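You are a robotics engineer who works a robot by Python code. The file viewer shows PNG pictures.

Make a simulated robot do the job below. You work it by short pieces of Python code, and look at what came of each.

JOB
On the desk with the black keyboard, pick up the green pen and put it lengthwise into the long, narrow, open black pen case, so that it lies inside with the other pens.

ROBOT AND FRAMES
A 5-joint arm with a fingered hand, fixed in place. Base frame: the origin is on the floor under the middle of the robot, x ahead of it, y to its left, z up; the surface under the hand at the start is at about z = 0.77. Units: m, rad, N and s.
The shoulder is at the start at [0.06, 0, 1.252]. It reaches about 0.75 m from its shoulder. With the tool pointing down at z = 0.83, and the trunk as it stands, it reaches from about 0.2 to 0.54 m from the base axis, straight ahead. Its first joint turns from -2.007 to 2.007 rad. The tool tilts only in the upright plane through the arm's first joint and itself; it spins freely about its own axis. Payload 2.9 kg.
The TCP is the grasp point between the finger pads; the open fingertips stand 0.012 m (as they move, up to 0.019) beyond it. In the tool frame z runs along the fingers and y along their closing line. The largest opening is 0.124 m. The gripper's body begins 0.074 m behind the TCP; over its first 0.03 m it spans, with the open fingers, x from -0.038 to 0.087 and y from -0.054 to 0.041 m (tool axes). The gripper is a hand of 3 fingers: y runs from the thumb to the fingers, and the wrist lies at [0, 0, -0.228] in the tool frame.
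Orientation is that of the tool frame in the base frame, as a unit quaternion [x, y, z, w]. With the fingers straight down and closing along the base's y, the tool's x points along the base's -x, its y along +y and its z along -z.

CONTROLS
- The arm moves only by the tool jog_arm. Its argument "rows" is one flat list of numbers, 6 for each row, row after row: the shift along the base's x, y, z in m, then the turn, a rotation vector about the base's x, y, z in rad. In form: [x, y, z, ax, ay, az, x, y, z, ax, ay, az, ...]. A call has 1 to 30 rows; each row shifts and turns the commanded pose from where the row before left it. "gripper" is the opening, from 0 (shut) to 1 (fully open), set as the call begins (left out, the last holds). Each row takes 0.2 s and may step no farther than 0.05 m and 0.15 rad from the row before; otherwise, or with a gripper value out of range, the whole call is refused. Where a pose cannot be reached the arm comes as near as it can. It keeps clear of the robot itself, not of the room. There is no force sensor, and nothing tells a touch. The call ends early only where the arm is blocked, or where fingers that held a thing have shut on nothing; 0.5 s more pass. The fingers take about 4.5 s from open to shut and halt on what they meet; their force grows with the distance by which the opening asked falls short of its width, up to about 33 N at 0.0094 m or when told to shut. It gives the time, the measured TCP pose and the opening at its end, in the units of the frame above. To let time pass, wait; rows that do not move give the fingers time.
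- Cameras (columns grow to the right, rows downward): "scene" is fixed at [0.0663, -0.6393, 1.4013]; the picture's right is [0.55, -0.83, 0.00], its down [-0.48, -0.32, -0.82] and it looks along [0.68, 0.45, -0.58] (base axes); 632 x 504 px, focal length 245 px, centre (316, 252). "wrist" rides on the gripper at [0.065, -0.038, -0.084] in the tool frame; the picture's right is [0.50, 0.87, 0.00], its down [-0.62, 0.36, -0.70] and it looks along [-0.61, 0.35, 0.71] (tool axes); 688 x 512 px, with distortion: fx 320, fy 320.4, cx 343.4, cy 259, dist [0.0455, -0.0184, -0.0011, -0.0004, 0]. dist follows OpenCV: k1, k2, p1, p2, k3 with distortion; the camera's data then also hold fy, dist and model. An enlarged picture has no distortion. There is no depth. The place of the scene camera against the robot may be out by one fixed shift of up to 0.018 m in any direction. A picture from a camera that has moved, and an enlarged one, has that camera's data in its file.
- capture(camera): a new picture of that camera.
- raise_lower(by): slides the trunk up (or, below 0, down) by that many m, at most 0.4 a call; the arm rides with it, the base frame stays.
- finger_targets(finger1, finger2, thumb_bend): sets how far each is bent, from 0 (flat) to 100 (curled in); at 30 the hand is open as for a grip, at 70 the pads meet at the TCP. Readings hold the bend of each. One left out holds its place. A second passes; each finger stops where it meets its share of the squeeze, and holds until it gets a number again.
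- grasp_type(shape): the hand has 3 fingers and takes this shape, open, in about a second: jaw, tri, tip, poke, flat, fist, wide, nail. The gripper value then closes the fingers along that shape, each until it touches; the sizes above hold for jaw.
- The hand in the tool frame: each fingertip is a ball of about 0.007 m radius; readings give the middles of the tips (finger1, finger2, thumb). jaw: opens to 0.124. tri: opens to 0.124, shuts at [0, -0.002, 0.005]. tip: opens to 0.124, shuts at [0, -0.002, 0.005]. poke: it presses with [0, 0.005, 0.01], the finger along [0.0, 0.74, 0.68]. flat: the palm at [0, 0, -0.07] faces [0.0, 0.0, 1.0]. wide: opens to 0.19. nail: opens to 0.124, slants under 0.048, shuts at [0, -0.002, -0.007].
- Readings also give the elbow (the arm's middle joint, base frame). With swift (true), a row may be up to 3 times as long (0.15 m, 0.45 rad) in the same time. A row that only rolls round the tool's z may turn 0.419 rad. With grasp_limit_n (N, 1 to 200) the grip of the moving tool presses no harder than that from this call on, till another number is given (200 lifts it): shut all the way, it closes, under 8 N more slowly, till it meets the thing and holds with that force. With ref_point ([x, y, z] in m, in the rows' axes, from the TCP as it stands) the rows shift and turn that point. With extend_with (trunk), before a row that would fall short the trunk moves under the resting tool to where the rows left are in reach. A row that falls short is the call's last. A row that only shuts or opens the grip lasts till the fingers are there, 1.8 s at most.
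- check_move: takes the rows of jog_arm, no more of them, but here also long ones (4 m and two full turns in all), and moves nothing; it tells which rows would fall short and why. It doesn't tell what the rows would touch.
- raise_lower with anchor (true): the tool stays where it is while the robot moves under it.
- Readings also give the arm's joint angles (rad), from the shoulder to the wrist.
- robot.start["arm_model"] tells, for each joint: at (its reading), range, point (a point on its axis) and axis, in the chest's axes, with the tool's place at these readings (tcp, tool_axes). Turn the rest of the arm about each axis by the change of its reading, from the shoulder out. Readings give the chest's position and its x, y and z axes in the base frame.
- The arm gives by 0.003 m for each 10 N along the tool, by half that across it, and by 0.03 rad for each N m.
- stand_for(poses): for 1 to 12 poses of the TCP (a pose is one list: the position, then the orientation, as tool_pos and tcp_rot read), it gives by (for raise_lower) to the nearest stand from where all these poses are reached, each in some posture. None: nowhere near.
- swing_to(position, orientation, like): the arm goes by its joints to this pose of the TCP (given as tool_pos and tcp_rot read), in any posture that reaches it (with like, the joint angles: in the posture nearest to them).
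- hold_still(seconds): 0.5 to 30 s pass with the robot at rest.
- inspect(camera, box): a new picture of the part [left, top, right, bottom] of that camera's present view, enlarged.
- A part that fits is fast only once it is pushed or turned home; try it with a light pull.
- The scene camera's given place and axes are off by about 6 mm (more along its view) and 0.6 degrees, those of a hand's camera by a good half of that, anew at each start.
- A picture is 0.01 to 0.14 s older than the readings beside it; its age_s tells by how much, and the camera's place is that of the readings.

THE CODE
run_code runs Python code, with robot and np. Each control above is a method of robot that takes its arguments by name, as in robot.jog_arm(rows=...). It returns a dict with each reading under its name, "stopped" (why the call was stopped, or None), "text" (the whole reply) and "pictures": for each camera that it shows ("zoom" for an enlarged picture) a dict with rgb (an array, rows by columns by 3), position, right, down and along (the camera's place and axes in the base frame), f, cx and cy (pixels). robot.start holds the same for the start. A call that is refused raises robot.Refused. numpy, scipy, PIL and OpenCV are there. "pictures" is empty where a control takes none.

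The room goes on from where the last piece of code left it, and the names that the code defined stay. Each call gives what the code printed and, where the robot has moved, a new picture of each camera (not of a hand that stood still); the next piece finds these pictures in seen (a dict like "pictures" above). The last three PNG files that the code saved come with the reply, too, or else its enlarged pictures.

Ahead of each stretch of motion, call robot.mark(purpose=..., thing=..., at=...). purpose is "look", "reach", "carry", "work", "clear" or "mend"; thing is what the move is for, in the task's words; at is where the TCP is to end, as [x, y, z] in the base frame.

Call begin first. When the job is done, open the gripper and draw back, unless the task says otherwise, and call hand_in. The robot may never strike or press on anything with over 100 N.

Request:
begin()

```text
The code runs in /workdir/runs/start0.
time: 0.0
tool_pos: [0.4108, 0.1387, 1.2123]
tcp_rot: [0.0, 1.0, 0.0, 0.001]
grip_width: 0.124
shape: jaw
bend: [30.0, 30.0, 30.0]
fingertips: [[0.0596, 0.0335, 0.0047], [-0.0588, 0.0343, 0.004], [0.0004, -0.0693, 0.0051]]
joint angles: [-0.374, 0.445, 0.0, 1.543, 0.0, 1.154, -1.197]
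elbow: [0.2053, 0.0568, 1.5049]
trunk travel left (down, up): [-0.793, 0.197]
chest position: [0.001, 0.0025, 1.251]
chest axes: [[1.0, 0.0, -0.0005], [0.0, 1.0, -0.0016], [0.0005, 0.0016, 1.0]]
at 0 s; pictures: scene, wrist
```

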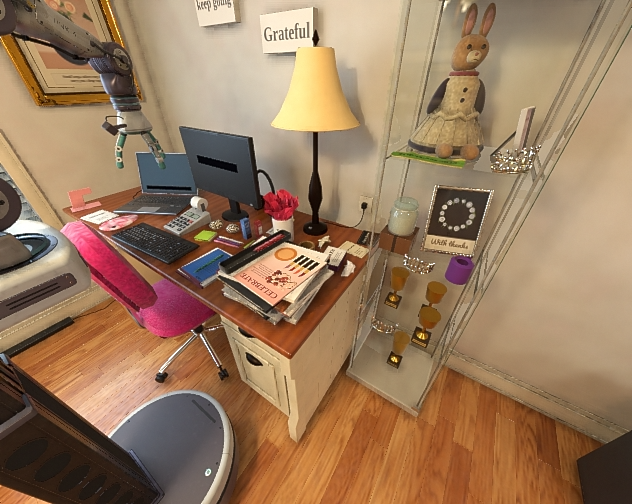

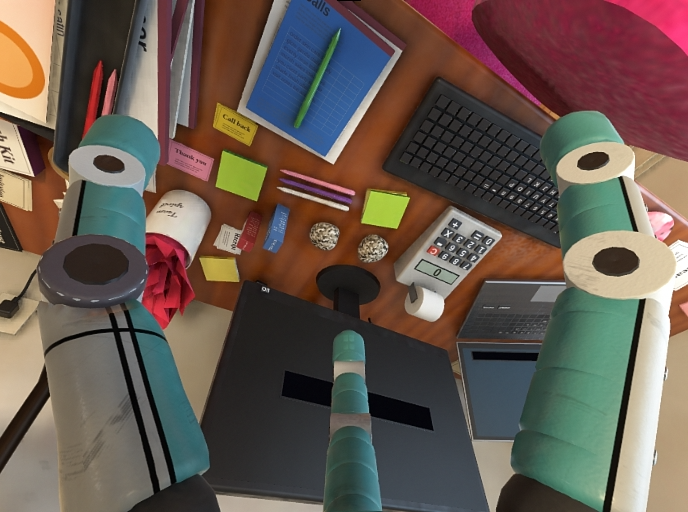

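```python
import cv2, json
from PIL import Image
s=robot.start
print(s.keys())
print(s['arm_model'])
for k,p in s['pictures'].items():
    print(k,{a:b for a,b in p.items() if a!='rgb'})
z1=robot.inspect(camera='scene',box=[165,215,305,325])
print(z1['text'])
z2=robot.inspect(camera='wrist',box=[210,0,430,170])
z3=robot.inspect(camera='wrist',box=[0,0,260,200])
for z in (z1,z2,z3):
    print({a:b for a,b in z['pictures']['zoom'].items() if a!='rgb'}, z['pictures']['zoom']['rgb'].shape)
```

```text
dict_keys(['stopped', 'text', 'time', 'tool_pos', 'tcp_rot', 'grip_width', 'shape', 'bend', 'fingertips', 'joint angles', 'elbow', 'trunk travel left (down, up)', 'chest position', 'chest axes', 'pictures', 'arm_model'])
{'at': [-0.37385, 0.44488, 0.0, 1.54357, 0.0, 1.15279, -1.19695], 'range': [[-1.95477, 1.95477], [-0.31416, 2.70526], [0.0, 0.0], [0.03491, 2.56563], [0.0, 0.0], [-2.00713, 2.00713], [-3.00197, 3.00197]], 'point': [[0.0594, -0.0019, -0.0999], [0.0594, -0.0021, 0.0001], [0.0947, 0.0117, 0.0797], [0.2046, 0.0546, 0.2513], [0.2787, 0.0836, 0.2522], [0.4096, 0.1351, 0.1899], [0.4096, 0.1352, 0.1199]], 'axis': [[0.0005, 0.0016, -1.0], [-0.3652, 0.9309, 0.0014], [0.0, 0.0, 0.0], [-0.3652, 0.9309, 0.0014], [0.0, 0.0, 0.0], [-0.3652, 0.9309, 0.0014], [0.0008, 0.0018, -1.0]], 'slides': [False, False, False, False, False, False, False], 'tcp': [0.4098, 0.1354, -0.0382], 'tool_axes': [[-1.0, 0.0001, -0.0008], [0.0001, 1.0, 0.0018], [0.0008, 0.0018, -1.0]]}
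scene {'position': array([ 0.0663, -0.6393,  1.4013]), 'right': array([ 0.5515, -0.8342,  0.    ]), 'down': array([-0.4812, -0.3181, -0.8169]), 'along': array([ 0.6814,  0.4505, -0.5768]), 'f': 245.3, 'cx': 316.0, 'cy': 252.0, 'age_s': 0.028}
wrist {'position': array([0.3471, 0.1012, 1.2955]), 'right': array([-0.4998,  0.8662, -0.0022]), 'down': array([0.6169, 0.3577, 0.701 ]), 'along': array([ 0.608 ,  0.349 , -0.7131]), 'f': 320.0, 'cx': 343.4, 'cy': 259.0, 'fy': 320.4, 'dist': array([ 0.0455, -0.0184, -0.0011, -0.0004,  0.    ]), 'model': 'radial', 'age_s': 0.028}
4.51 times; it has an f, cx and cy of its own
{'position': array([ 0.0663, -0.6393,  1.4013]), 'right': array([ 0.5515, -0.8342,  0.    ]), 'down': array([-0.4812, -0.3181, -0.8169]), 'along': array([ 0.6814,  0.4505, -0.5768]), 'f': 1107.4, 'cx': 681.7, 'cy': 170.7, 'age_s': 0.028} (504, 632, 3)
{'position': array([0.3471, 0.1012, 1.2955]), 'right': array([-0.4998,  0.8662, -0.0022]), 'down': array([0.6169, 0.3577, 0.701 ]), 'along': array([ 0.608 ,  0.349 , -0.7131]), 'f': 989.7, 'cx': 414.8, 'cy': 781.3, 'age_s': 0.028} (510, 688, 3)
{'position': array([0.3471, 0.1012, 1.2955]), 'right': array([-0.4998,  0.8662, -0.0022]), 'down': array([0.6169, 0.3577, 0.701 ]), 'along': array([ 0.608 ,  0.349 , -0.7131]), 'f': 834.6, 'cx': 885.9, 'cy': 657.8, 'age_s': 0.028} (510, 688, 3)
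at 0 s; pictures: 002_zoom.png, 003_zoom.png, 004_zoom.png
```

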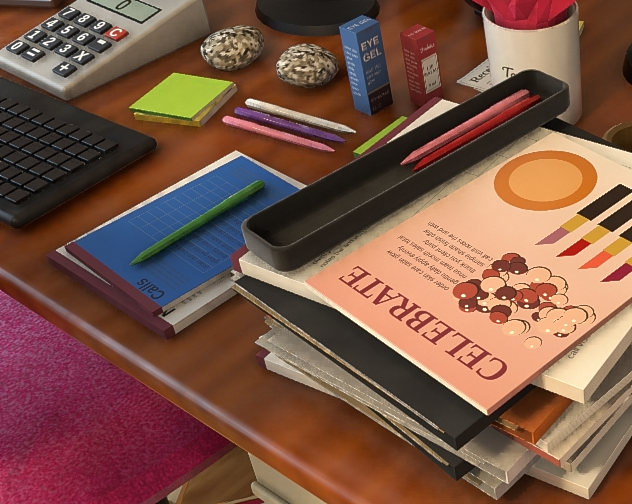

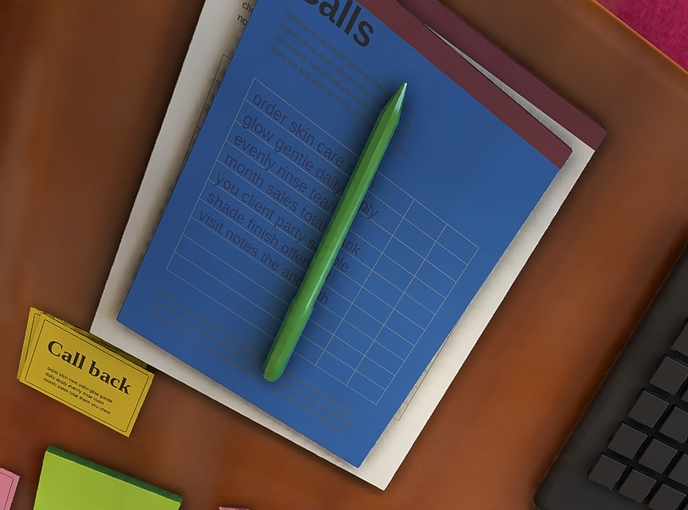

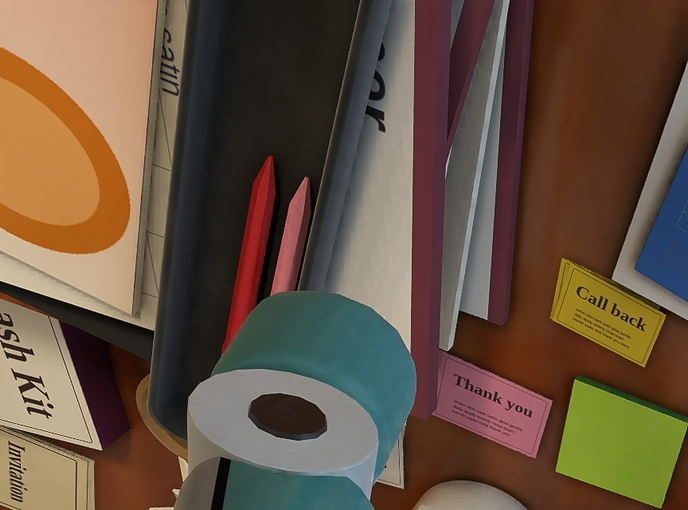

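```python
def ray(p,u,v):
    if 'dist' in p and p.get('dist') is not None:
        K=np.array([[p['f'],0,p['cx']],[0,p.get('fy',p['f']),p['cy']],[0,0,1]])
        x,y=cv2.undistortPoints(np.array([[[u,v]]],float),K,np.array(p['dist']))[0,0]
    else:
        x=(u-p['cx'])/p['f']; y=(v-p['cy'])/p['f']
    d=x*np.array(p['right'])+y*np.array(p['down'])+np.array(p['along'])
    return np.array(p['position']),d/np.linalg.norm(d)
def tri(*rs):
    A=np.zeros((3,3));b=np.zeros(3)
    for o,d in rs:
        M=np.eye(3)-np.outer(d,d);A+=M;b+=M@o
    X=np.linalg.solve(A,b)
    return X,[np.linalg.norm(np.cross(X-o,d)) for o,d in rs]
def onz(r,z):
    o,d=r;return o+d*(z-o[2])/d[2]
def proj(p,X):
    X=np.atleast_2d(X)-p['position']
    c=np.stack([X@p['right'],X@p['down'],X@p['along']],1)
    if p.get('dist') is not None:
        K=np.array([[p['f'],0,p['cx']],[0,p.get('fy',p['f']),p['cy']],[0,0,1]])
        return cv2.projectPoints(c,np.zeros(3),np.zeros(3),K,np.array(p['dist']))[0][:,0]
    return c[:,:2]/c[:,2:]*p['f']+[p['cx'],p['cy']]
np.set_printoptions(precision=4,suppress=True)
S1=z1['pictures']['zoom'];W1=z2['pictures']['zoom'];W2=z3['pictures']['zoom']
for n,a,b,W in [('tip',(131,263),(406,82),W1),('end',(264,184),(270,379),W1),('blue far left',(242,155),(359,467),W1),('white far',(237,151),(385,489),W1),('red tip',(412,171),(270,156),W2),('pink tip',(401,164),(307,177),W2),('maroon corner',(64,247),(571,150),W1),('maroon2',(48,253),(605,133),W1)]:
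    print(n,tri(ray(S1,*a),ray(W,*b)))
za=robot.inspect(camera='scene',box=[170,235,245,295])
zb=robot.inspect(camera='scene',box=[210,220,300,292])
SA=za['pictures']['zoom'];SB=zb['pictures']['zoom']
```

```text
tip (array([0.4135, 0.1393, 0.8019]), [np.float64(0.006012054778131624), np.float64(0.006012054778131633)])
end (array([0.5529, 0.141 , 0.8012]), [np.float64(0.007019595979632107), np.float64(0.0070195959796319676)])
blue far left (array([0.5747, 0.2017, 0.7978]), [np.float64(0.00619295781443456), np.float64(0.006192957814434718)])
white far (array([0.5825, 0.2216, 0.7905]), [np.float64(0.006127514100622774), np.float64(0.00612751410062254)])
red tip (array([ 0.5493, -0.0709,  0.9021]), [np.float64(0.0074104977345003376), np.float64(0.007410497734500343)])
pink tip (array([ 0.5507, -0.0572,  0.9023]), [np.float64(0.006958473697716093), np.float64(0.006958473697715966)])
maroon corner (array([0.399 , 0.2145, 0.7953]), [np.float64(0.00690983627825751), np.float64(0.006909836278257589)])
maroon2 (array([0.3878, 0.2242, 0.7911]), [np.float64(0.00599370082777118), np.float64(0.005993700827771063)])
at 0 s; pictures: 005_zoom.png, 006_zoom.png
```

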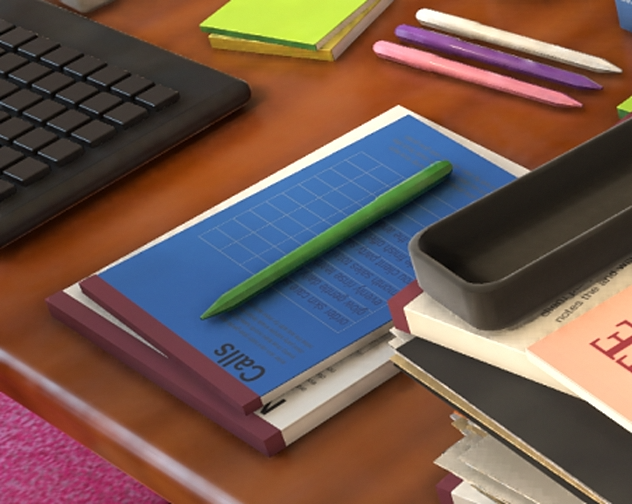

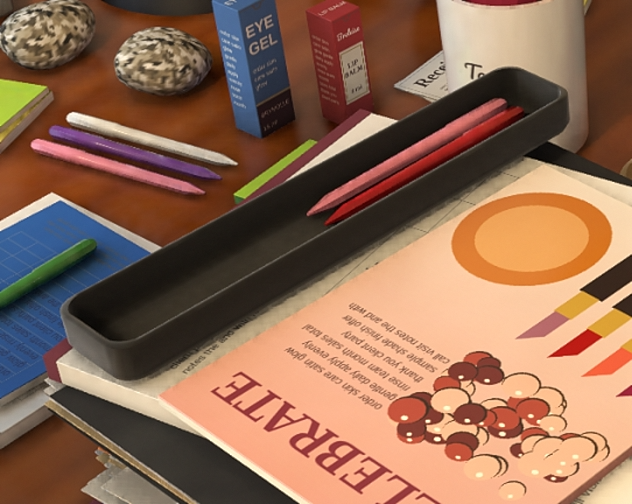

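```python
for z in (0.91,0.92,0.93):
    print(z,[onz(ray(SB,*a),z) for a in [(52,310),(125,358),(580,95),(510,62)]])
print(robot.check_move(rows=[0.072,0.005,-0.42,0,0,0])['text'])
print(robot.stand_for(poses=[[0.483,0.143,0.78,0,1,0,0],[0.483,0.143,1.0,0,1,0,0],[0.48,-0.07,1.0,0,1,0,0],[0.48,-0.07,0.89,0,1,0,0]]))
W0=robot.start['pictures']['wrist']
W0b=robot.inspect(camera='wrist',box=[160,90,430,300])['pictures']['zoom']
H0=robot.inspect(camera='scene',box=[85,85,190,175])['pictures']['zoom']
```

```text
0.91 [array([ 0.4126, -0.0267,  0.91  ]), array([ 0.4079, -0.0825,  0.91  ]), array([ 0.7004, -0.1116,  0.91  ]), array([ 0.7073, -0.0556,  0.91  ])]
0.92 [array([ 0.4055, -0.0391,  0.92  ]), array([ 0.4009, -0.0939,  0.92  ]), array([ 0.6875, -0.1224,  0.92  ]), array([ 0.6942, -0.0675,  0.92  ])]
0.93 [array([ 0.3985, -0.0516,  0.93  ]), array([ 0.394 , -0.1052,  0.93  ]), array([ 0.6745, -0.1331,  0.93  ]), array([ 0.6812, -0.0794,  0.93  ])]
every row is in reach
fingertips at the last pose, as now bent (base frame): [[0.423, 0.177, 0.788], [0.541, 0.177, 0.788], [0.482, 0.074, 0.788]]
{'stopped': None, 'text': 'by: -0.1', 'by': -0.1, 'pictures': {}}
at 0 s; pictures: scene, wrist, 009_zoom.png, 010_zoom.png
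```

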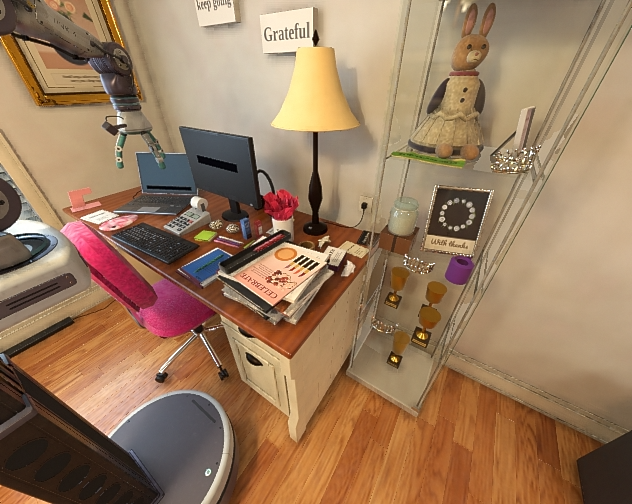

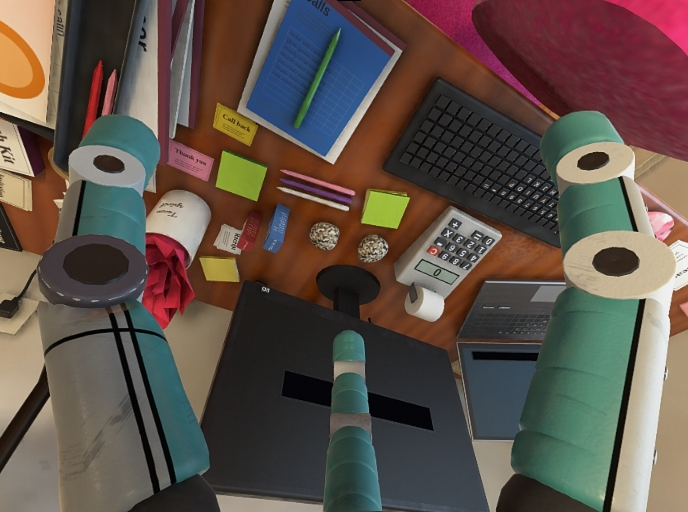

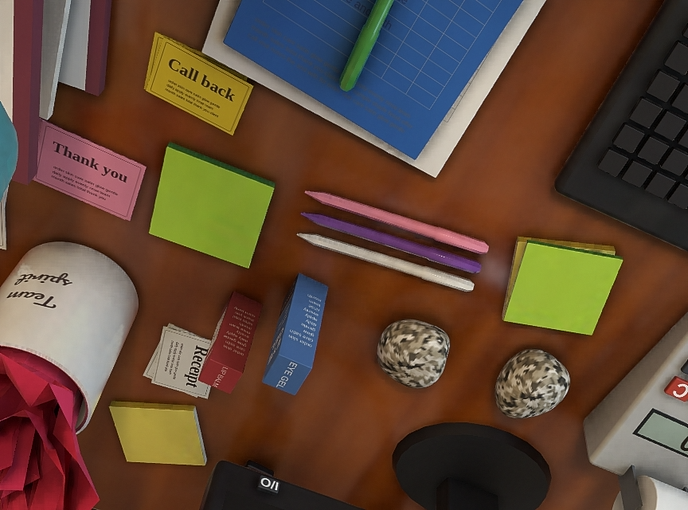

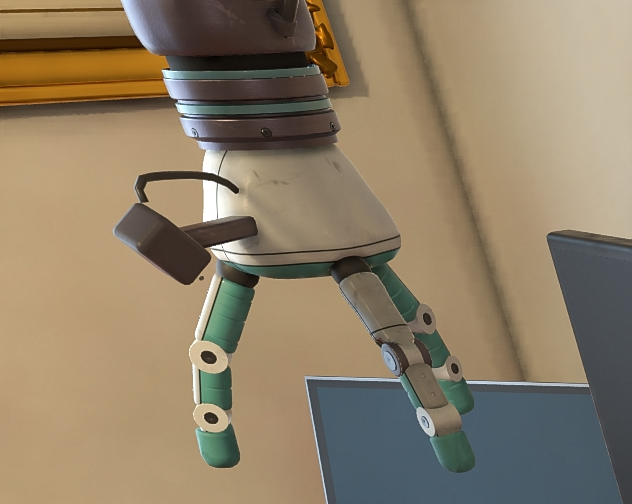

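```python
from scipy.spatial.transform import Rotation as R
cmd=np.array([0.4108,0.1387,1.2123])
def prof(n):
    t=np.linspace(0,1,n+1); s=0.5*t+0.5*(3*t**2-2*t**3)
    return np.diff(s)
def line(d,rot=(0,0,0),n=None):
    d=np.array(d,float);rot=np.array(rot,float)
    if n is None: n=int(max(2,np.ceil(np.linalg.norm(d)/0.03),np.ceil(np.linalg.norm(rot)/0.1)))
    return [float(x) for w in prof(n) for x in np.r_[d*w,rot*w]]
robot.mark(purpose='reach',thing='green pen',at=[0.483,0.145,0.805])
r=robot.grasp_type(shape='nail');print(r['text'])
tgt=np.array([0.46,0.143,0.94])
r=robot.jog_arm(rows=line(tgt-cmd,n=14),gripper=0.2);cmd=tgt
print(r['text'])
```

```text
time: 0.9
tool_pos: [0.4111, 0.1385, 1.2118]
tcp_rot: [0.0, 1.0, 0.0, 0.0]
grip_width: 0.124
shape: nail
bend: [30.0, 30.0, 30.0]
fingertips: [[0.0596, 0.0335, 0.0047], [-0.0588, 0.0343, 0.004], [0.0004, -0.0693, 0.0051]]
joint angles: [-0.374, 0.447, 0.0, 1.543, 0.0, 1.154, -1.197]
elbow: [0.2065, 0.0561, 1.5023]
trunk travel left (down, up): [-0.793, 0.197]
chest position: [0.001, 0.0025, 1.251]
chest axes: [[1.0, 0.0, -0.0005], [0.0, 1.0, -0.0016], [0.0005, 0.0016, 1.0]]
time: 4.9
tool_pos: [0.4606, 0.1422, 0.9398]
tcp_rot: [0.0, 1.0, 0.0, 0.0]
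grip_width: 0.0249
shape: nail
bend: [67.0, 67.0, 55.0]
fingertips: [[0.0161, 0.0101, -0.0081], [-0.0167, 0.0098, -0.0075], [-0.0003, -0.019, -0.0067]]
joint angles: [-0.339, 1.129, 0.0, 1.477, 0.0, 0.536, -1.232]
elbow: [0.322, 0.092, 1.346]
joints allow a turn about the tool's z of: [4.189, -1.745]
trunk travel left (down, up): [-0.793, 0.197]
chest position: [0.0026, 0.0008, 1.2518]
chest axes: [[1.0, 0.0, -0.001], [0.0, 1.0, -0.0017], [0.001, 0.0017, 1.0]]
at 5 s; pictures: scene, wrist
```

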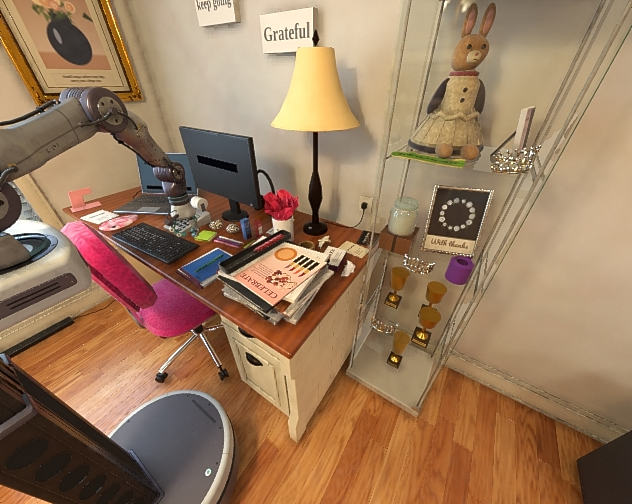

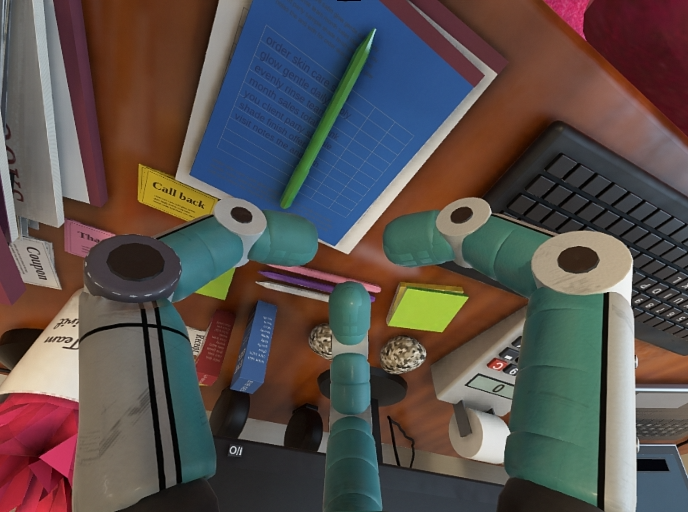

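```python
Wf1=seen['wrist']
W3=robot.inspect(camera='wrist',box=[160,0,520,268])['pictures']['zoom']
H1=robot.inspect(camera='scene',box=[145,190,245,290])['pictures']['zoom']
print({a:b for a,b in W3.items() if a!='rgb'})
```

```text
{'position': array([0.3964, 0.1033, 1.024 ]), 'right': array([-0.4985,  0.8669, -0.0011]), 'down': array([0.6198, 0.3572, 0.6987]), 'along': array([ 0.6062,  0.3476, -0.7154]), 'f': 619.1, 'cx': 350.0, 'cy': 488.7, 'age_s': 0.026}
at 5 s; pictures: 015_zoom.png, 016_zoom.png
```

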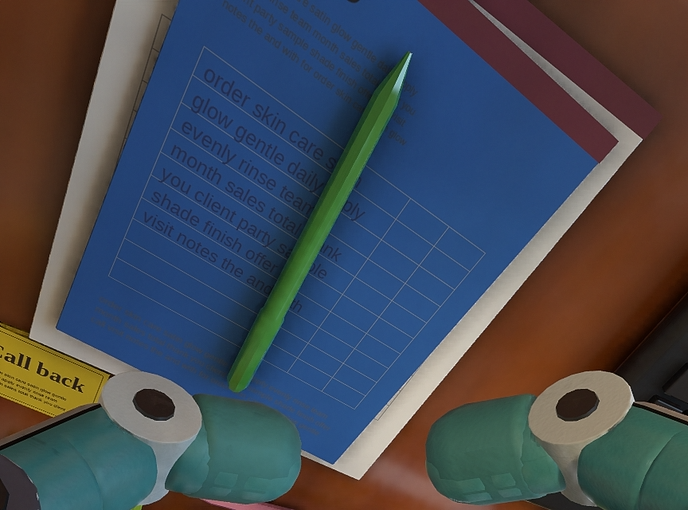

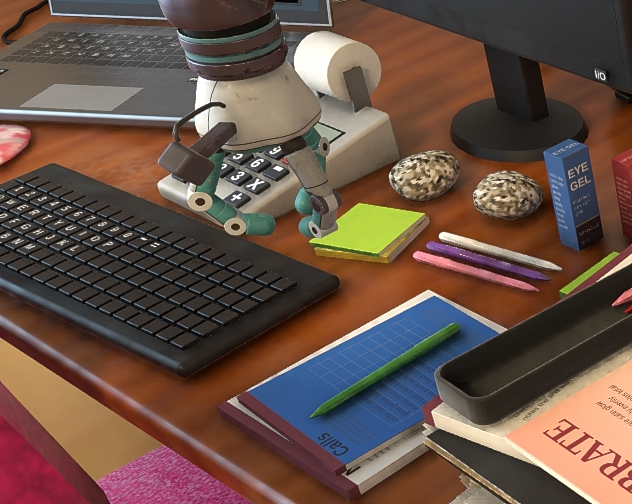

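```python
pts=[('tip',(406,82),(410,53),(201,318)),('end',(270,379),(235,389),(451,166)),('blue far L',(359,467),(334,464),(408,114)),('blue far R',(117,320),(56,327),None),('white far L',(385,489),(359,479),(399,105)),('white far R',(90,331),(30,337),None),
('maroon',(571,150),(617,144),(80,281)),('grid1',(253,78),(204,46),None),('grid2',(479,247),(486,253),(199,237)),('grid3',(167,269),(109,275),None),('grid4',(377,404),(356,408),(360,151))]
for n,a,b,c in pts:
    X,e=tri(ray(W1,*a),ray(W3,*b))
    o=''
    if c:
        oo,d=ray(SA,*c); o=(X-oo)-d*((X-oo)@d)
    print(n,X,round(e[0],4),o)
tp=np.array(r['tool_pos']);Rm=R.from_quat(r['tcp_rot']).as_matrix()
ft=np.array(r['fingertips'])@Rm.T+tp
print(ft); print(proj(H1,ft)); print(proj(Wf1,ft)); print(proj(W3,ft))
r0=robot.start
ft0=np.array(r0['fingertips'])@R.from_quat(r0['tcp_rot']).as_matrix().T+r0['tool_pos']
print(proj(H0,ft0)); print(proj(W0,ft0))
H2=robot.inspect(camera='scene',box=[165,198,210,234])['pictures']['zoom']
print(proj(H2,ft))
```

```text
tip [0.4198 0.1376 0.7956] 0.0004 [ 0.0118 -0.0068 -0.0021]
end [0.5645 0.1398 0.7915] 0.0003 [ 0.013  -0.0099 -0.0024]
blue far L [0.5869 0.2029 0.7858] 0.0001 [ 0.0128 -0.0099 -0.0031]
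blue far R [0.5783 0.062  0.7846] 0.0007 
white far L [0.5945 0.2228 0.7796] 0.0003 [ 0.0124 -0.0095 -0.0031]
white far R [0.5925 0.0519 0.7802] 0.0004 
maroon [0.406  0.2129 0.7922] 0.0001 [ 0.0112 -0.0061 -0.0025]
grid1 [0.4535 0.081  0.7797] 0.0007 
grid2 [0.4594 0.1998 0.7883] 0.0004 [ 0.0116 -0.0074 -0.0031]
grid3 [0.5437 0.0754 0.784 ] 0.0006 
grid4 [0.5512 0.195  0.7844] 0.0003 [ 0.0128 -0.0105 -0.0046]
[[0.4445 0.1523 0.9479]
 [0.4773 0.152  0.9473]
 [0.4609 0.1232 0.9465]]
[[288.094  222.9857]
 [329.3453 204.3198]
 [334.3657 226.4161]]
[[402.5882 240.3115]
 [348.6268 295.9879]
 [296.5981 236.6517]]
[[464.3301 452.6741]
 [360.112  560.1551]
 [259.5904 445.5972]]
[[252.2035 450.567 ]
 [484.0905 396.5069]
 [487.2555 455.5066]]
[[559.6157 136.1741]
 [345.6842 338.8623]
 [129.9621 134.8874]]
[[343.5773 507.3469]
 [458.1652 455.4966]
 [472.111  516.8758]]
at 5 s; pictures: 017_zoom.png
```

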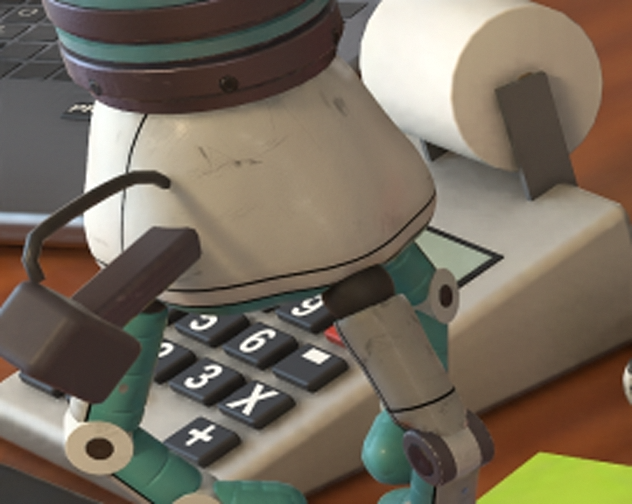

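```python
robot.mark(purpose='reach',thing='green pen',at=[0.492,0.143,0.787])
tgt=np.array([0.491,0.1435,0.84])
print(robot.check_move(rows=list(tgt-cmd)+[0,0,0.015]+[0,0,-0.06,0,0,0])['text'])
r=robot.jog_arm(rows=line(tgt-cmd,rot=(0,0,0.015),n=6));cmd=tgt
print(r['text'])
Wf2=robot.capture(camera='wrist')['pictures']['wrist']
W4=robot.inspect(camera='wrist',box=[170,0,570,330])['pictures']['zoom']
H3=robot.inspect(camera='scene',box=[165,225,245,289])['pictures']['zoom']
```

```text
every row is in reach
fingertips at the last pose, as now bent (base frame): [[0.475, 0.153, 0.789], [0.507, 0.153, 0.789], [0.491, 0.124, 0.788]]
time: 6.5
tool_pos: [0.4914, 0.1428, 0.8408]
tcp_rot: [-0.009, 1.0, -0.002, -0.003]
grip_width: 0.0249
shape: nail
bend: [67.0, 67.0, 55.0]
fingertips: [[0.0161, 0.0101, -0.0081], [-0.0171, 0.0096, -0.0093], [-0.0003, -0.019, -0.0067]]
joint angles: [-0.318, 1.517, 0.0, 1.004, 0.0, 0.625, -1.271]
elbow: [0.3418, 0.093, 1.2334]
joints allow a turn about the tool's z of: [4.189, -1.745]
trunk travel left (down, up): [-0.793, 0.197]
chest position: [0.0029, 0.0009, 1.2518]
chest axes: [[1.0, 0.0, -0.0013], [0.0, 1.0, -0.0018], [0.0013, 0.0018, 1.0]]
at 7 s; pictures: scene, wrist, 021_zoom.png, 022_zoom.png
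```

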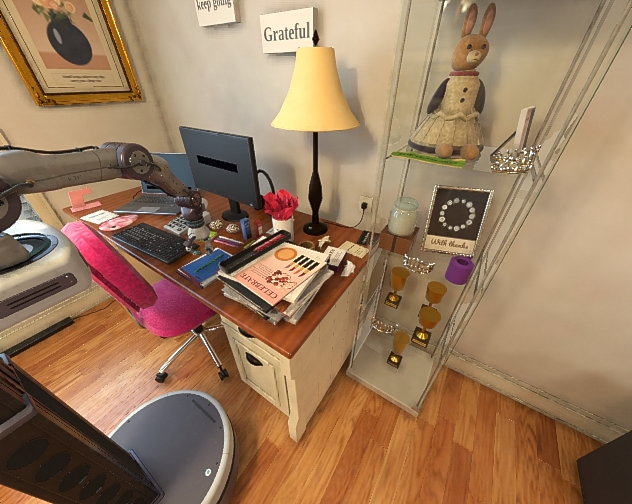

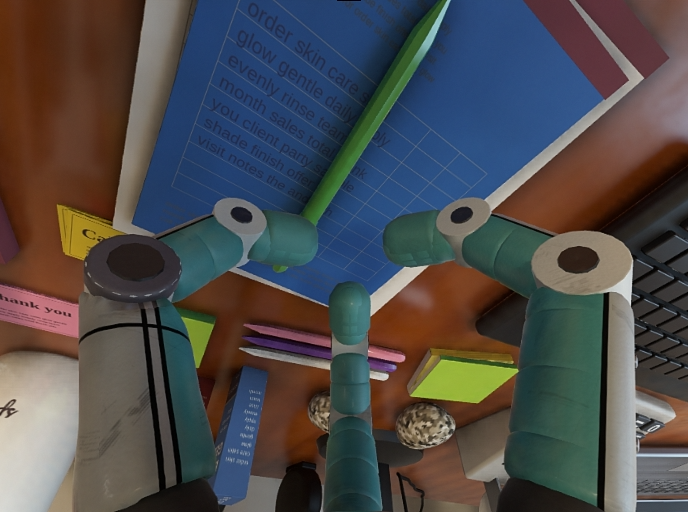

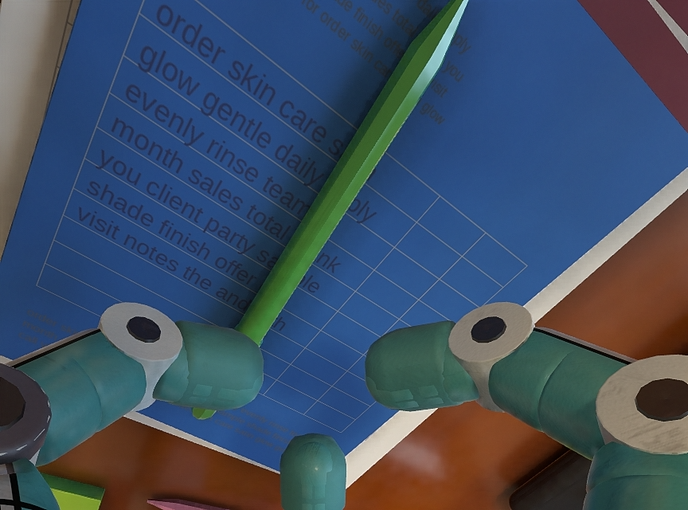

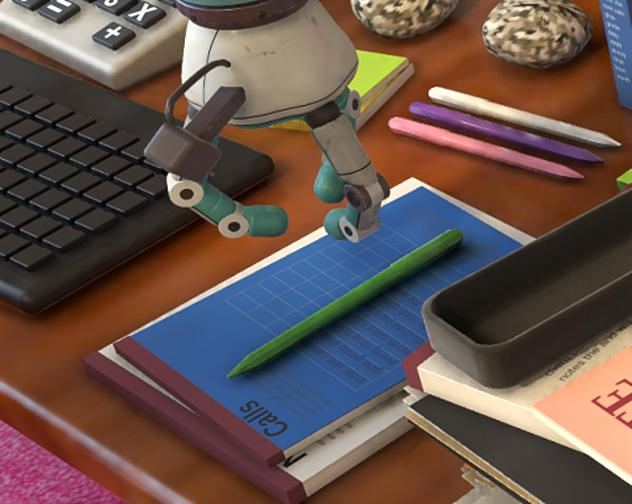

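```python
from scipy.optimize import least_squares
r2=r
ft2=np.array(r['fingertips'])@R.from_quat(r['tcp_rot']).as_matrix().T+r['tool_pos']
obs={
'tip':[(W1,406,82),(W3,410,53),(SA,201,318)],
'end':[(W1,270,379),(W3,235,389),(W4,201,417),(SA,451,166)],
'bfl':[(W1,359,467),(W3,334,464),(SA,408,114)],
'bfr':[(W1,117,320),(W3,56,327),(Wf2,131,225)],
'wfl':[(W1,385,489),(W3,359,479),(SA,399,105)],
'wfr':[(W1,90,331),(W3,30,337),(Wf2,112,229)],
'mar':[(W1,571,150),(W3,617,144),(Wf2,629,80),(SA,80,281)],
'mar2':[(W1,605,133),(W3,659,120),(Wf2,668,59),(SA,46,299)],
'g1':[(W1,253,78),(W3,204,46)],
'g2':[(W1,479,247),(W3,486,253),(W4,527,266),(SA,199,237)],
'g3':[(W1,167,269),(W3,109,275),(W4,37,285)],
'g4':[(W1,377,404),(W3,356,408),(W4,343,432),(SA,360,151)],
'red':[(W2,270,156),(SB,325,223)],
'pink':[(W2,307,177),(SB,307,214)],
}
for k,v in obs.items():
    ws=[ray(*o) for o in v if abs(o[0]['position'][1]+0.6393)>1e-3]
    if len(ws)==3: print(k,tri(*ws),tri(*ws[1:])[0])
known=[(H0,219,452,ft0[0]),(H0,456,398,ft0[1]),(H0,458,456,ft0[2]),(H1,264,225,ft[0]),(H1,306,204,ft[1]),(H1,310,227,ft[2]),(H3,273,221,ft2[0]),(H3,329,188,ft2[1]),(H3,338,224,ft2[2]),(W3,469,452,ft[0]),(W3,259,448,ft[2])]
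def isS(p): return abs(p['position'][1]+0.6393)<1e-3
def corr(p,x):
    q=dict(p);M=np.stack([p['right'],p['down'],p['along']],1)
    if isS(p): t=x[0:3];w=x[3:6]
    else: t=M@x[6:9];w=x[9:12]
    M2=M@R.from_rotvec(w).as_matrix()
    q['position']=p['position']+t;q['right'],q['down'],q['along']=M2.T
    return q
def BA(obs,known):
    names=list(obs)
    X0=np.array([tri(*[ray(*o) for o in obs[k]])[0] for k in names])
    def res(x):
        out=[x[0:3]/0.012,x[3:6]/0.008,x[6:9]/0.003,x[9:12]/0.005]
        def e(p,u,v,X,s=1.5):
            d=np.linalg.norm(X-p['position'])
            sig=np.hypot(s,(0.0003 if isS(p) else 0.0006)*p['f']/d+(0 if isS(p) else 0.001*p['f']))
            return (proj(corr(p,x),X)[0]-[u,v])/sig
        for i,k in enumerate(names):
            X=x[12+3*i:15+3*i]
            for p,u,v in obs[k]: out.append(e(p,u,v,X))
        for p,u,v,X in known: out.append(e(p,u,v,X,3))
        return np.concatenate(out)
    sol=least_squares(res,np.r_[np.zeros(12),X0.ravel()],x_scale=0.01)
    C=np.sqrt(np.diag(np.linalg.inv(sol.jac.T@sol.jac)))
    print('cost',sol.cost,len(sol.fun),sol.x[:12])
    P={k:sol.x[12+3*i:15+3*i] for i,k in enumerate(names)}
    for i,k in enumerate(names): print(k,P[k],C[12+3*i:15+3*i])
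    return sol.x[:12],P
cal,P=BA(obs,known)
for z in (0.79,0.793,0.796):
    print(z,[onz(ray(corr(W4,cal),*a),z) for a in [(392,74),(424,94),(309,213),(338,228),(258,290),(283,308)]])
```

```text
end (array([0.5616, 0.1397, 0.7969]), [np.float64(0.0005446930915326761), np.float64(0.0011600202330387176), np.float64(0.0010694057280275942)]) [0.5562 0.1385 0.8028]
bfr (array([0.5758, 0.0629, 0.7895]), [np.float64(0.0005161813074065805), np.float64(0.0014306488035823206), np.float64(0.0009416576652544406)]) [0.5711 0.0639 0.7944]
wfr (array([0.5905, 0.0527, 0.7839]), [np.float64(0.00031184017164573335), np.float64(0.0010576669995586057), np.float64(0.000922160384082776)]) [0.5867 0.0539 0.7877]
mar (array([0.406, 0.213, 0.792]), [np.float64(5.561886113441625e-05), np.float64(0.0001183337841182716), np.float64(6.34887976358019e-05)]) [0.406 0.213 0.792]
mar2 (array([0.3939, 0.2232, 0.7856]), [np.float64(0.00030432156014684436), np.float64(0.00031487354889231107), np.float64(0.0002217416625873946)]) [0.3939 0.2222 0.7868]
g2 (array([0.4589, 0.1992, 0.7907]), [np.float64(0.00040061189778407873), np.float64(0.000527306548974026), np.float64(0.00017310507757964985)]) [0.4584 0.1985 0.7918]
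g3 (array([0.5422, 0.076 , 0.7877]), [np.float64(0.00034301179877524424), np.float64(0.0010230213394612942), np.float64(0.0006898805849724605)]) [0.5393 0.0765 0.7914]
g4 (array([0.5486, 0.1941, 0.7894]), [np.float64(0.0008086606835036854), np.float64(0.0008621378644301519), np.float64(0.0008341177567423736)]) [0.5445 0.1916 0.7941]
cost 13.901256542044385 122 [ 0.0099 -0.0107  0.0036 -0.0008  0.0025 -0.0054 -0.0005 -0.0004  0.0041
  0.0009 -0.0006  0.0036]
tip [0.4219 0.1388 0.7918] [0.001  0.0012 0.0017]
end [0.5649 0.1407 0.7916] [0.0014 0.0012 0.0017]
bfl [0.5864 0.2023 0.7869] [0.0016 0.0017 0.0021]
bfr [0.5768 0.0638 0.787 ] [0.0026 0.0013 0.0032]
wfl [0.5944 0.2221 0.7805] [0.0017 0.0019 0.0023]
wfr [0.5915 0.0537 0.7812] [0.0026 0.0014 0.0031]
mar [0.4085 0.2143 0.7885] [0.0009 0.0014 0.0017]
mar2 [0.396  0.225  0.7814] [0.0009 0.0014 0.0016]
g1 [0.4531 0.0827 0.7854] [0.0054 0.0022 0.024 ]
g2 [0.4614 0.2006 0.7865] [0.001  0.0015 0.0019]
g3 [0.5431 0.0771 0.7859] [0.0026 0.0012 0.0037]
g4 [0.5501 0.1944 0.7874] [0.0014 0.0015 0.0019]
red [ 0.5604 -0.075   0.8944] [0.0016 0.0013 0.0018]
pink [ 0.5615 -0.061   0.894 ] [0.0015 0.0013 0.0018]
0.79 [array([0.4431, 0.1357, 0.79  ]), array([0.4424, 0.1444, 0.79  ]), array([0.4798, 0.1364, 0.79  ]), array([0.4793, 0.1453, 0.79  ]), array([0.5079, 0.1356, 0.79  ]), array([0.5097, 0.1451, 0.79  ])]
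0.793 [array([0.4428, 0.135 , 0.793 ]), array([0.4422, 0.1435, 0.793 ]), array([0.4787, 0.1356, 0.793 ]), array([0.4782, 0.1444, 0.793 ]), array([0.5062, 0.1349, 0.793 ]), array([0.5079, 0.1442, 0.793 ])]
0.796 [array([0.4425, 0.1343, 0.796 ]), array([0.4419, 0.1426, 0.796 ]), array([0.4776, 0.1349, 0.796 ]), array([0.4771, 0.1435, 0.796 ]), array([0.5044, 0.1342, 0.796 ]), array([0.5061, 0.1433, 0.796 ])]
at 7 s; pictures: none, as the robot has not moved
```

```python
tgt=np.array([0.4935,0.1443,0.7868])
robot.mark(purpose='reach',thing='green pen',at=list(tgt))
d=tgt-cmd
rows=[]
for wxy,wz in zip([0.4,0.4,0.2,0,0,0],[0.26,0.3,0.22,0.12,0.06,0.04]):
    rows+=[d[0]*wxy,d[1]*wxy,d[2]*wz,0,0,0]
r=robot.jog_arm(rows=[float(a) for a in rows],gripper=0.16);cmd=tgt
print(r['text'])
W5=robot.inspect(camera='wrist',box=[210,140,500,356])['pictures']['zoom']
H4=robot.inspect(camera='scene',box=[175,235,240,287])['pictures']['zoom']
```

```text
time: 8.0
tool_pos: [0.4941, 0.1444, 0.7866]
tcp_rot: [-0.009, 1.0, -0.002, -0.002]
grip_width: 0.019
shape: nail
bend: [69.0, 69.0, 57.0]
fingertips: [[0.0131, 0.0082, -0.0066], [-0.014, 0.008, -0.0075], [0.0007, -0.0154, -0.0071]]
joint angles: [-0.319, 1.759, 0.0, 0.661, 0.0, 0.724, -1.271]
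elbow: [0.3266, 0.0873, 1.1643]
joints allow a turn about the tool's z of: [4.189, -1.745]
trunk travel left (down, up): [-0.793, 0.197]
chest position: [0.0027, 0.0008, 1.2518]
chest axes: [[1.0, 0.0, -0.0011], [0.0, 1.0, -0.0018], [0.0011, 0.0018, 1.0]]
at 8 s; pictures: scene, wrist, 025_zoom.png, 026_zoom.png
```

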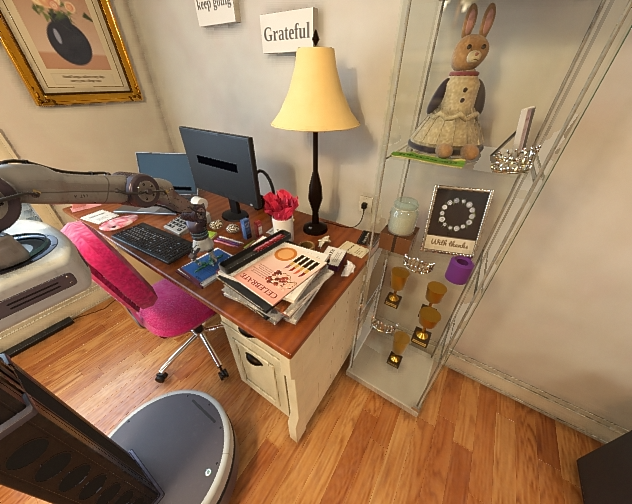

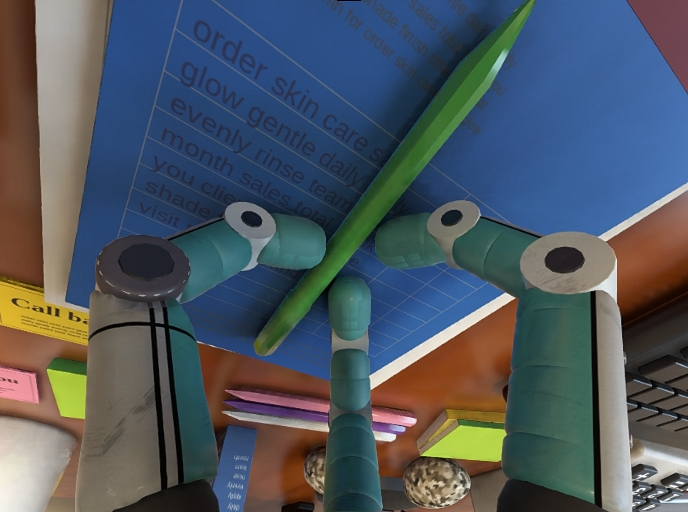

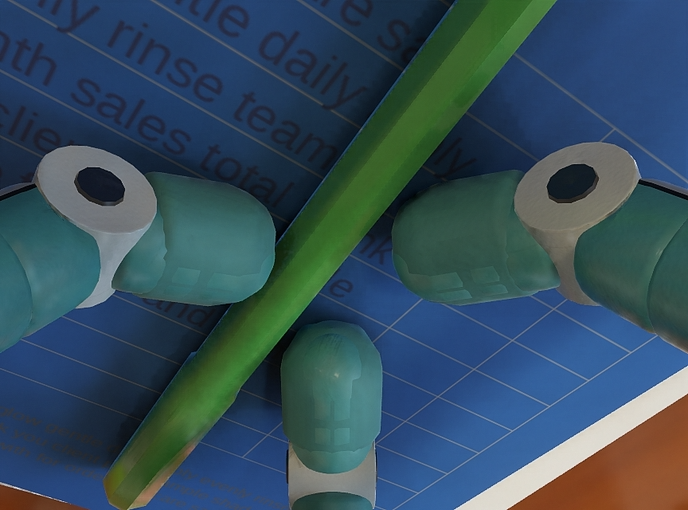

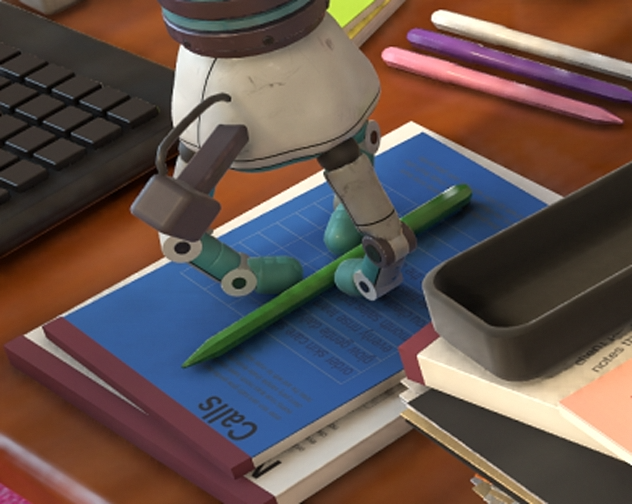

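```python
Wf3=seen['wrist']; r3=r
ft3=np.array(r['fingertips'])@R.from_quat(r['tcp_rot']).as_matrix().T+r['tool_pos']
print(ft3)
# plane-sweep on the printed area of the notebook
def ortho(p,z,x0,x1,y0,y1,st=0.0002,c=True):
    xs=np.arange(x0,x1,st);ys=np.arange(y0,y1,st)
    G=np.stack(np.meshgrid(xs,ys,indexing='ij'),-1).reshape(-1,2)
    uv=proj(corr(p,cal) if c else p,np.c_[G,np.full(len(G),z)]).reshape(len(xs),len(ys),2).astype(np.float32)
    return cv2.remap(np.ascontiguousarray(p['rgb']),uv[...,0],uv[...,1],cv2.INTER_LINEAR)
def hp(im):
    g=im[...,2].astype(np.float32);return cv2.GaussianBlur(g,(0,0),1.5)-cv2.GaussianBlur(g,(0,0),8)
for nm,A in (('W4',W4),('W3',W3)):
  for z in np.arange(0.781,0.7921,0.002):
    a=hp(ortho(A,z,0.45,0.50,0.075,0.125));b=hp(ortho(Wf3,z,0.458,0.492,0.083,0.117))
    m=cv2.matchTemplate(a,b,cv2.TM_CCOEFF_NORMED);i,j=np.unravel_index(m.argmax(),m.shape)
    print(nm,round(z,4),round(float(m.max()),2),(i-40)*0.2,(j-40)*0.2)
Image.fromarray(np.hstack([ortho(p,0.7865,0.41,0.59,0.06,0.21,0.0004) for p in (W3,W4,Wf3)])).save('o.png')
```

```text
[[0.4809 0.1524 0.7932]
 [0.508  0.1527 0.794 ]
 [0.4937 0.129  0.7938]]
W4 0.781 0.71 0.8 1.0
W4 0.783 0.84 1.0 1.0
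W4 0.785 0.9 1.4000000000000001 0.8
W4 0.787 0.93 1.6 0.8
W4 0.789 0.86 2.0 0.8
W4 0.791 0.63 2.4000000000000004 0.6000000000000001
W3 0.781 0.56 0.0 0.0
W3 0.783 0.76 0.2 -0.2
W3 0.785 0.9 0.6000000000000001 -0.2
W3 0.787 0.94 1.0 -0.4
W3 0.789 0.8 1.4000000000000001 -0.4
W3 0.791 0.52 1.6 -0.6000000000000001
at 8 s; pictures: o.png
```

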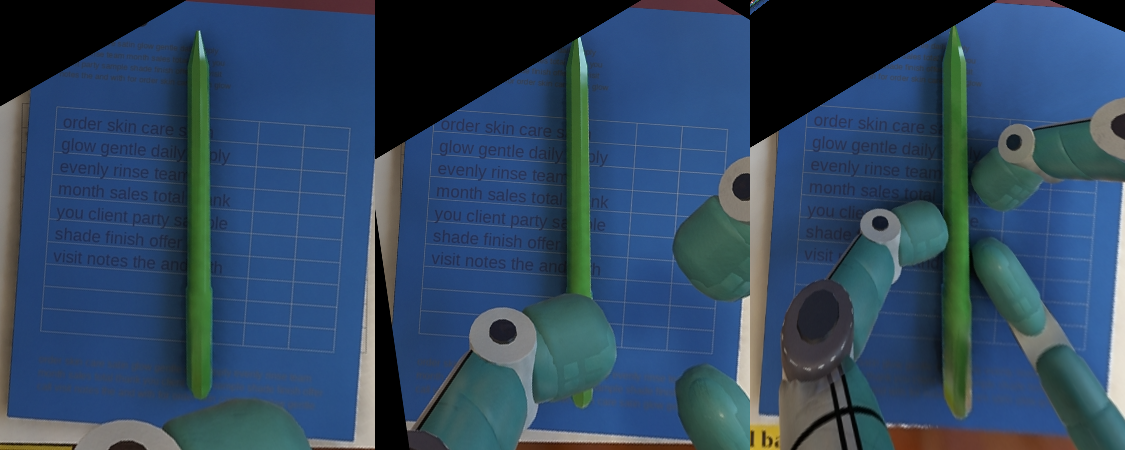

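```python
robot.mark(purpose='reach',thing='green pen',at=[0.4935,0.1443,0.7853])
r=robot.jog_arm(rows=[0,0,-0.0015,0,0,0]);cmd=cmd+[0,0,-0.0015]
print(r['tool_pos'],r['tcp_rot'],r['fingertips'],r['stopped'])
r=robot.jog_arm(rows=[0,0,0,0,0,0],gripper=0,grasp_limit_n=5)
print(r['text'])
W6=robot.inspect(camera='wrist',box=[210,140,500,356])['pictures']['zoom']
H5=robot.inspect(camera='scene',box=[175,235,240,287])['pictures']['zoom']
```

```text
[0.493, 0.1442, 0.7847] [-0.009, 1.0, -0.002, -0.002] [[0.0131, 0.0082, -0.0066], [-0.014, 0.008, -0.0075], [0.0007, -0.0154, -0.0071]] None
time: 10.1
tool_pos: [0.4927, 0.1442, 0.7846]
tcp_rot: [-0.009, 1.0, -0.001, -0.002]
grip_width: 0.0074
shape: nail
bend: [75.0, 75.0, 58.0]
fingertips: [[0.0064, 0.0028, -0.0068], [-0.0059, 0.0036, -0.0065], [-0.0003, -0.015, -0.0068]]
joint angles: [-0.319, 1.763, 0.0, 0.661, 0.0, 0.721, -1.269]
elbow: [0.3314, 0.0906, 1.1611]
joints allow a turn about the tool's z of: [4.189, -1.745]
trunk travel left (down, up): [-0.793, 0.197]
chest position: [0.0027, 0.0008, 1.2517]
chest axes: [[1.0, 0.0, -0.0011], [0.0, 1.0, -0.0017], [0.0011, 0.0017, 1.0]]
at 10 s; pictures: scene, wrist, 030_zoom.png, 031_zoom.png
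```

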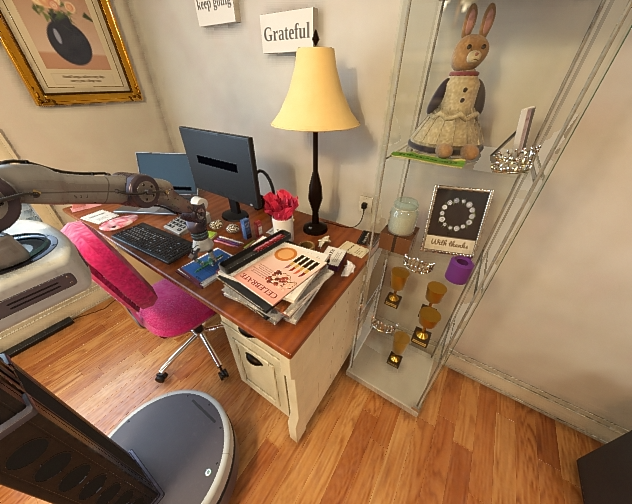

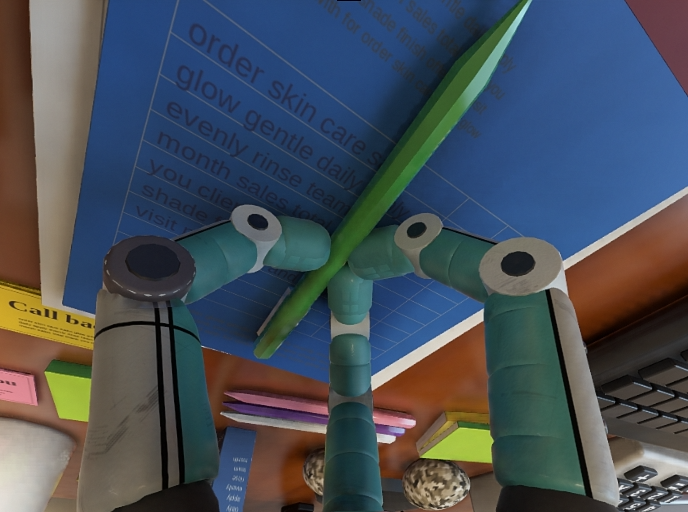

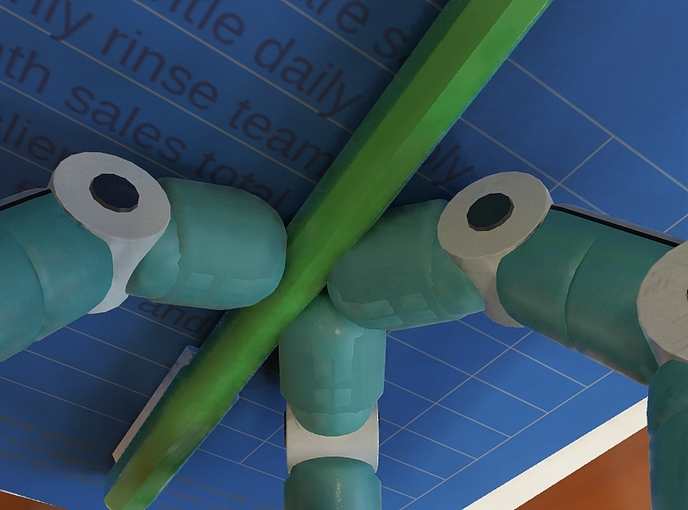

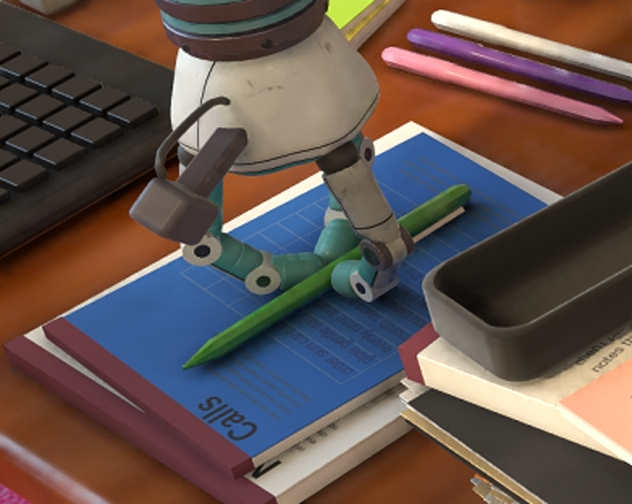

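```python
robot.mark(purpose='carry',thing='green pen',at=[0.4935,0.1443,0.85])
rows=[]
for dz in [0.004,0.008,0.008,0.008,0.008,0.008,0.008,0.008]: rows+=[0,0,dz,0,0,0]
r=robot.jog_arm(rows=rows);cmd=cmd+[0,0,0.06]
print(r['text'])
H6=robot.inspect(camera='scene',box=[165,222,245,286])['pictures']['zoom']
SC1=robot.inspect(camera='scene',box=[212,250,252,282])['pictures']['zoom']
SC2=robot.inspect(camera='scene',box=[256,222,296,254])['pictures']['zoom']
```

```text
time: 12.0
tool_pos: [0.4935, 0.1437, 0.8452]
tcp_rot: [-0.009, 1.0, -0.001, -0.001]
grip_width: 0.0068
shape: nail
bend: [75.0, 74.0, 58.0]
fingertips: [[0.0064, 0.0028, -0.0068], [-0.0059, 0.0036, -0.0065], [0.0002, -0.014, -0.007]]
joint angles: [-0.319, 1.506, 0.0, 1.004, 0.0, 0.634, -1.271]
elbow: [0.3395, 0.0926, 1.2376]
joints allow a turn about the tool's z of: [4.189, -1.745]
trunk travel left (down, up): [-0.793, 0.197]
chest position: [0.0027, 0.0008, 1.2518]
chest axes: [[1.0, 0.0, -0.0011], [0.0, 1.0, -0.0018], [0.0011, 0.0018, 1.0]]
at 12 s; pictures: scene, wrist, 034_zoom.png, 035_zoom.png, 036_zoom.png
```

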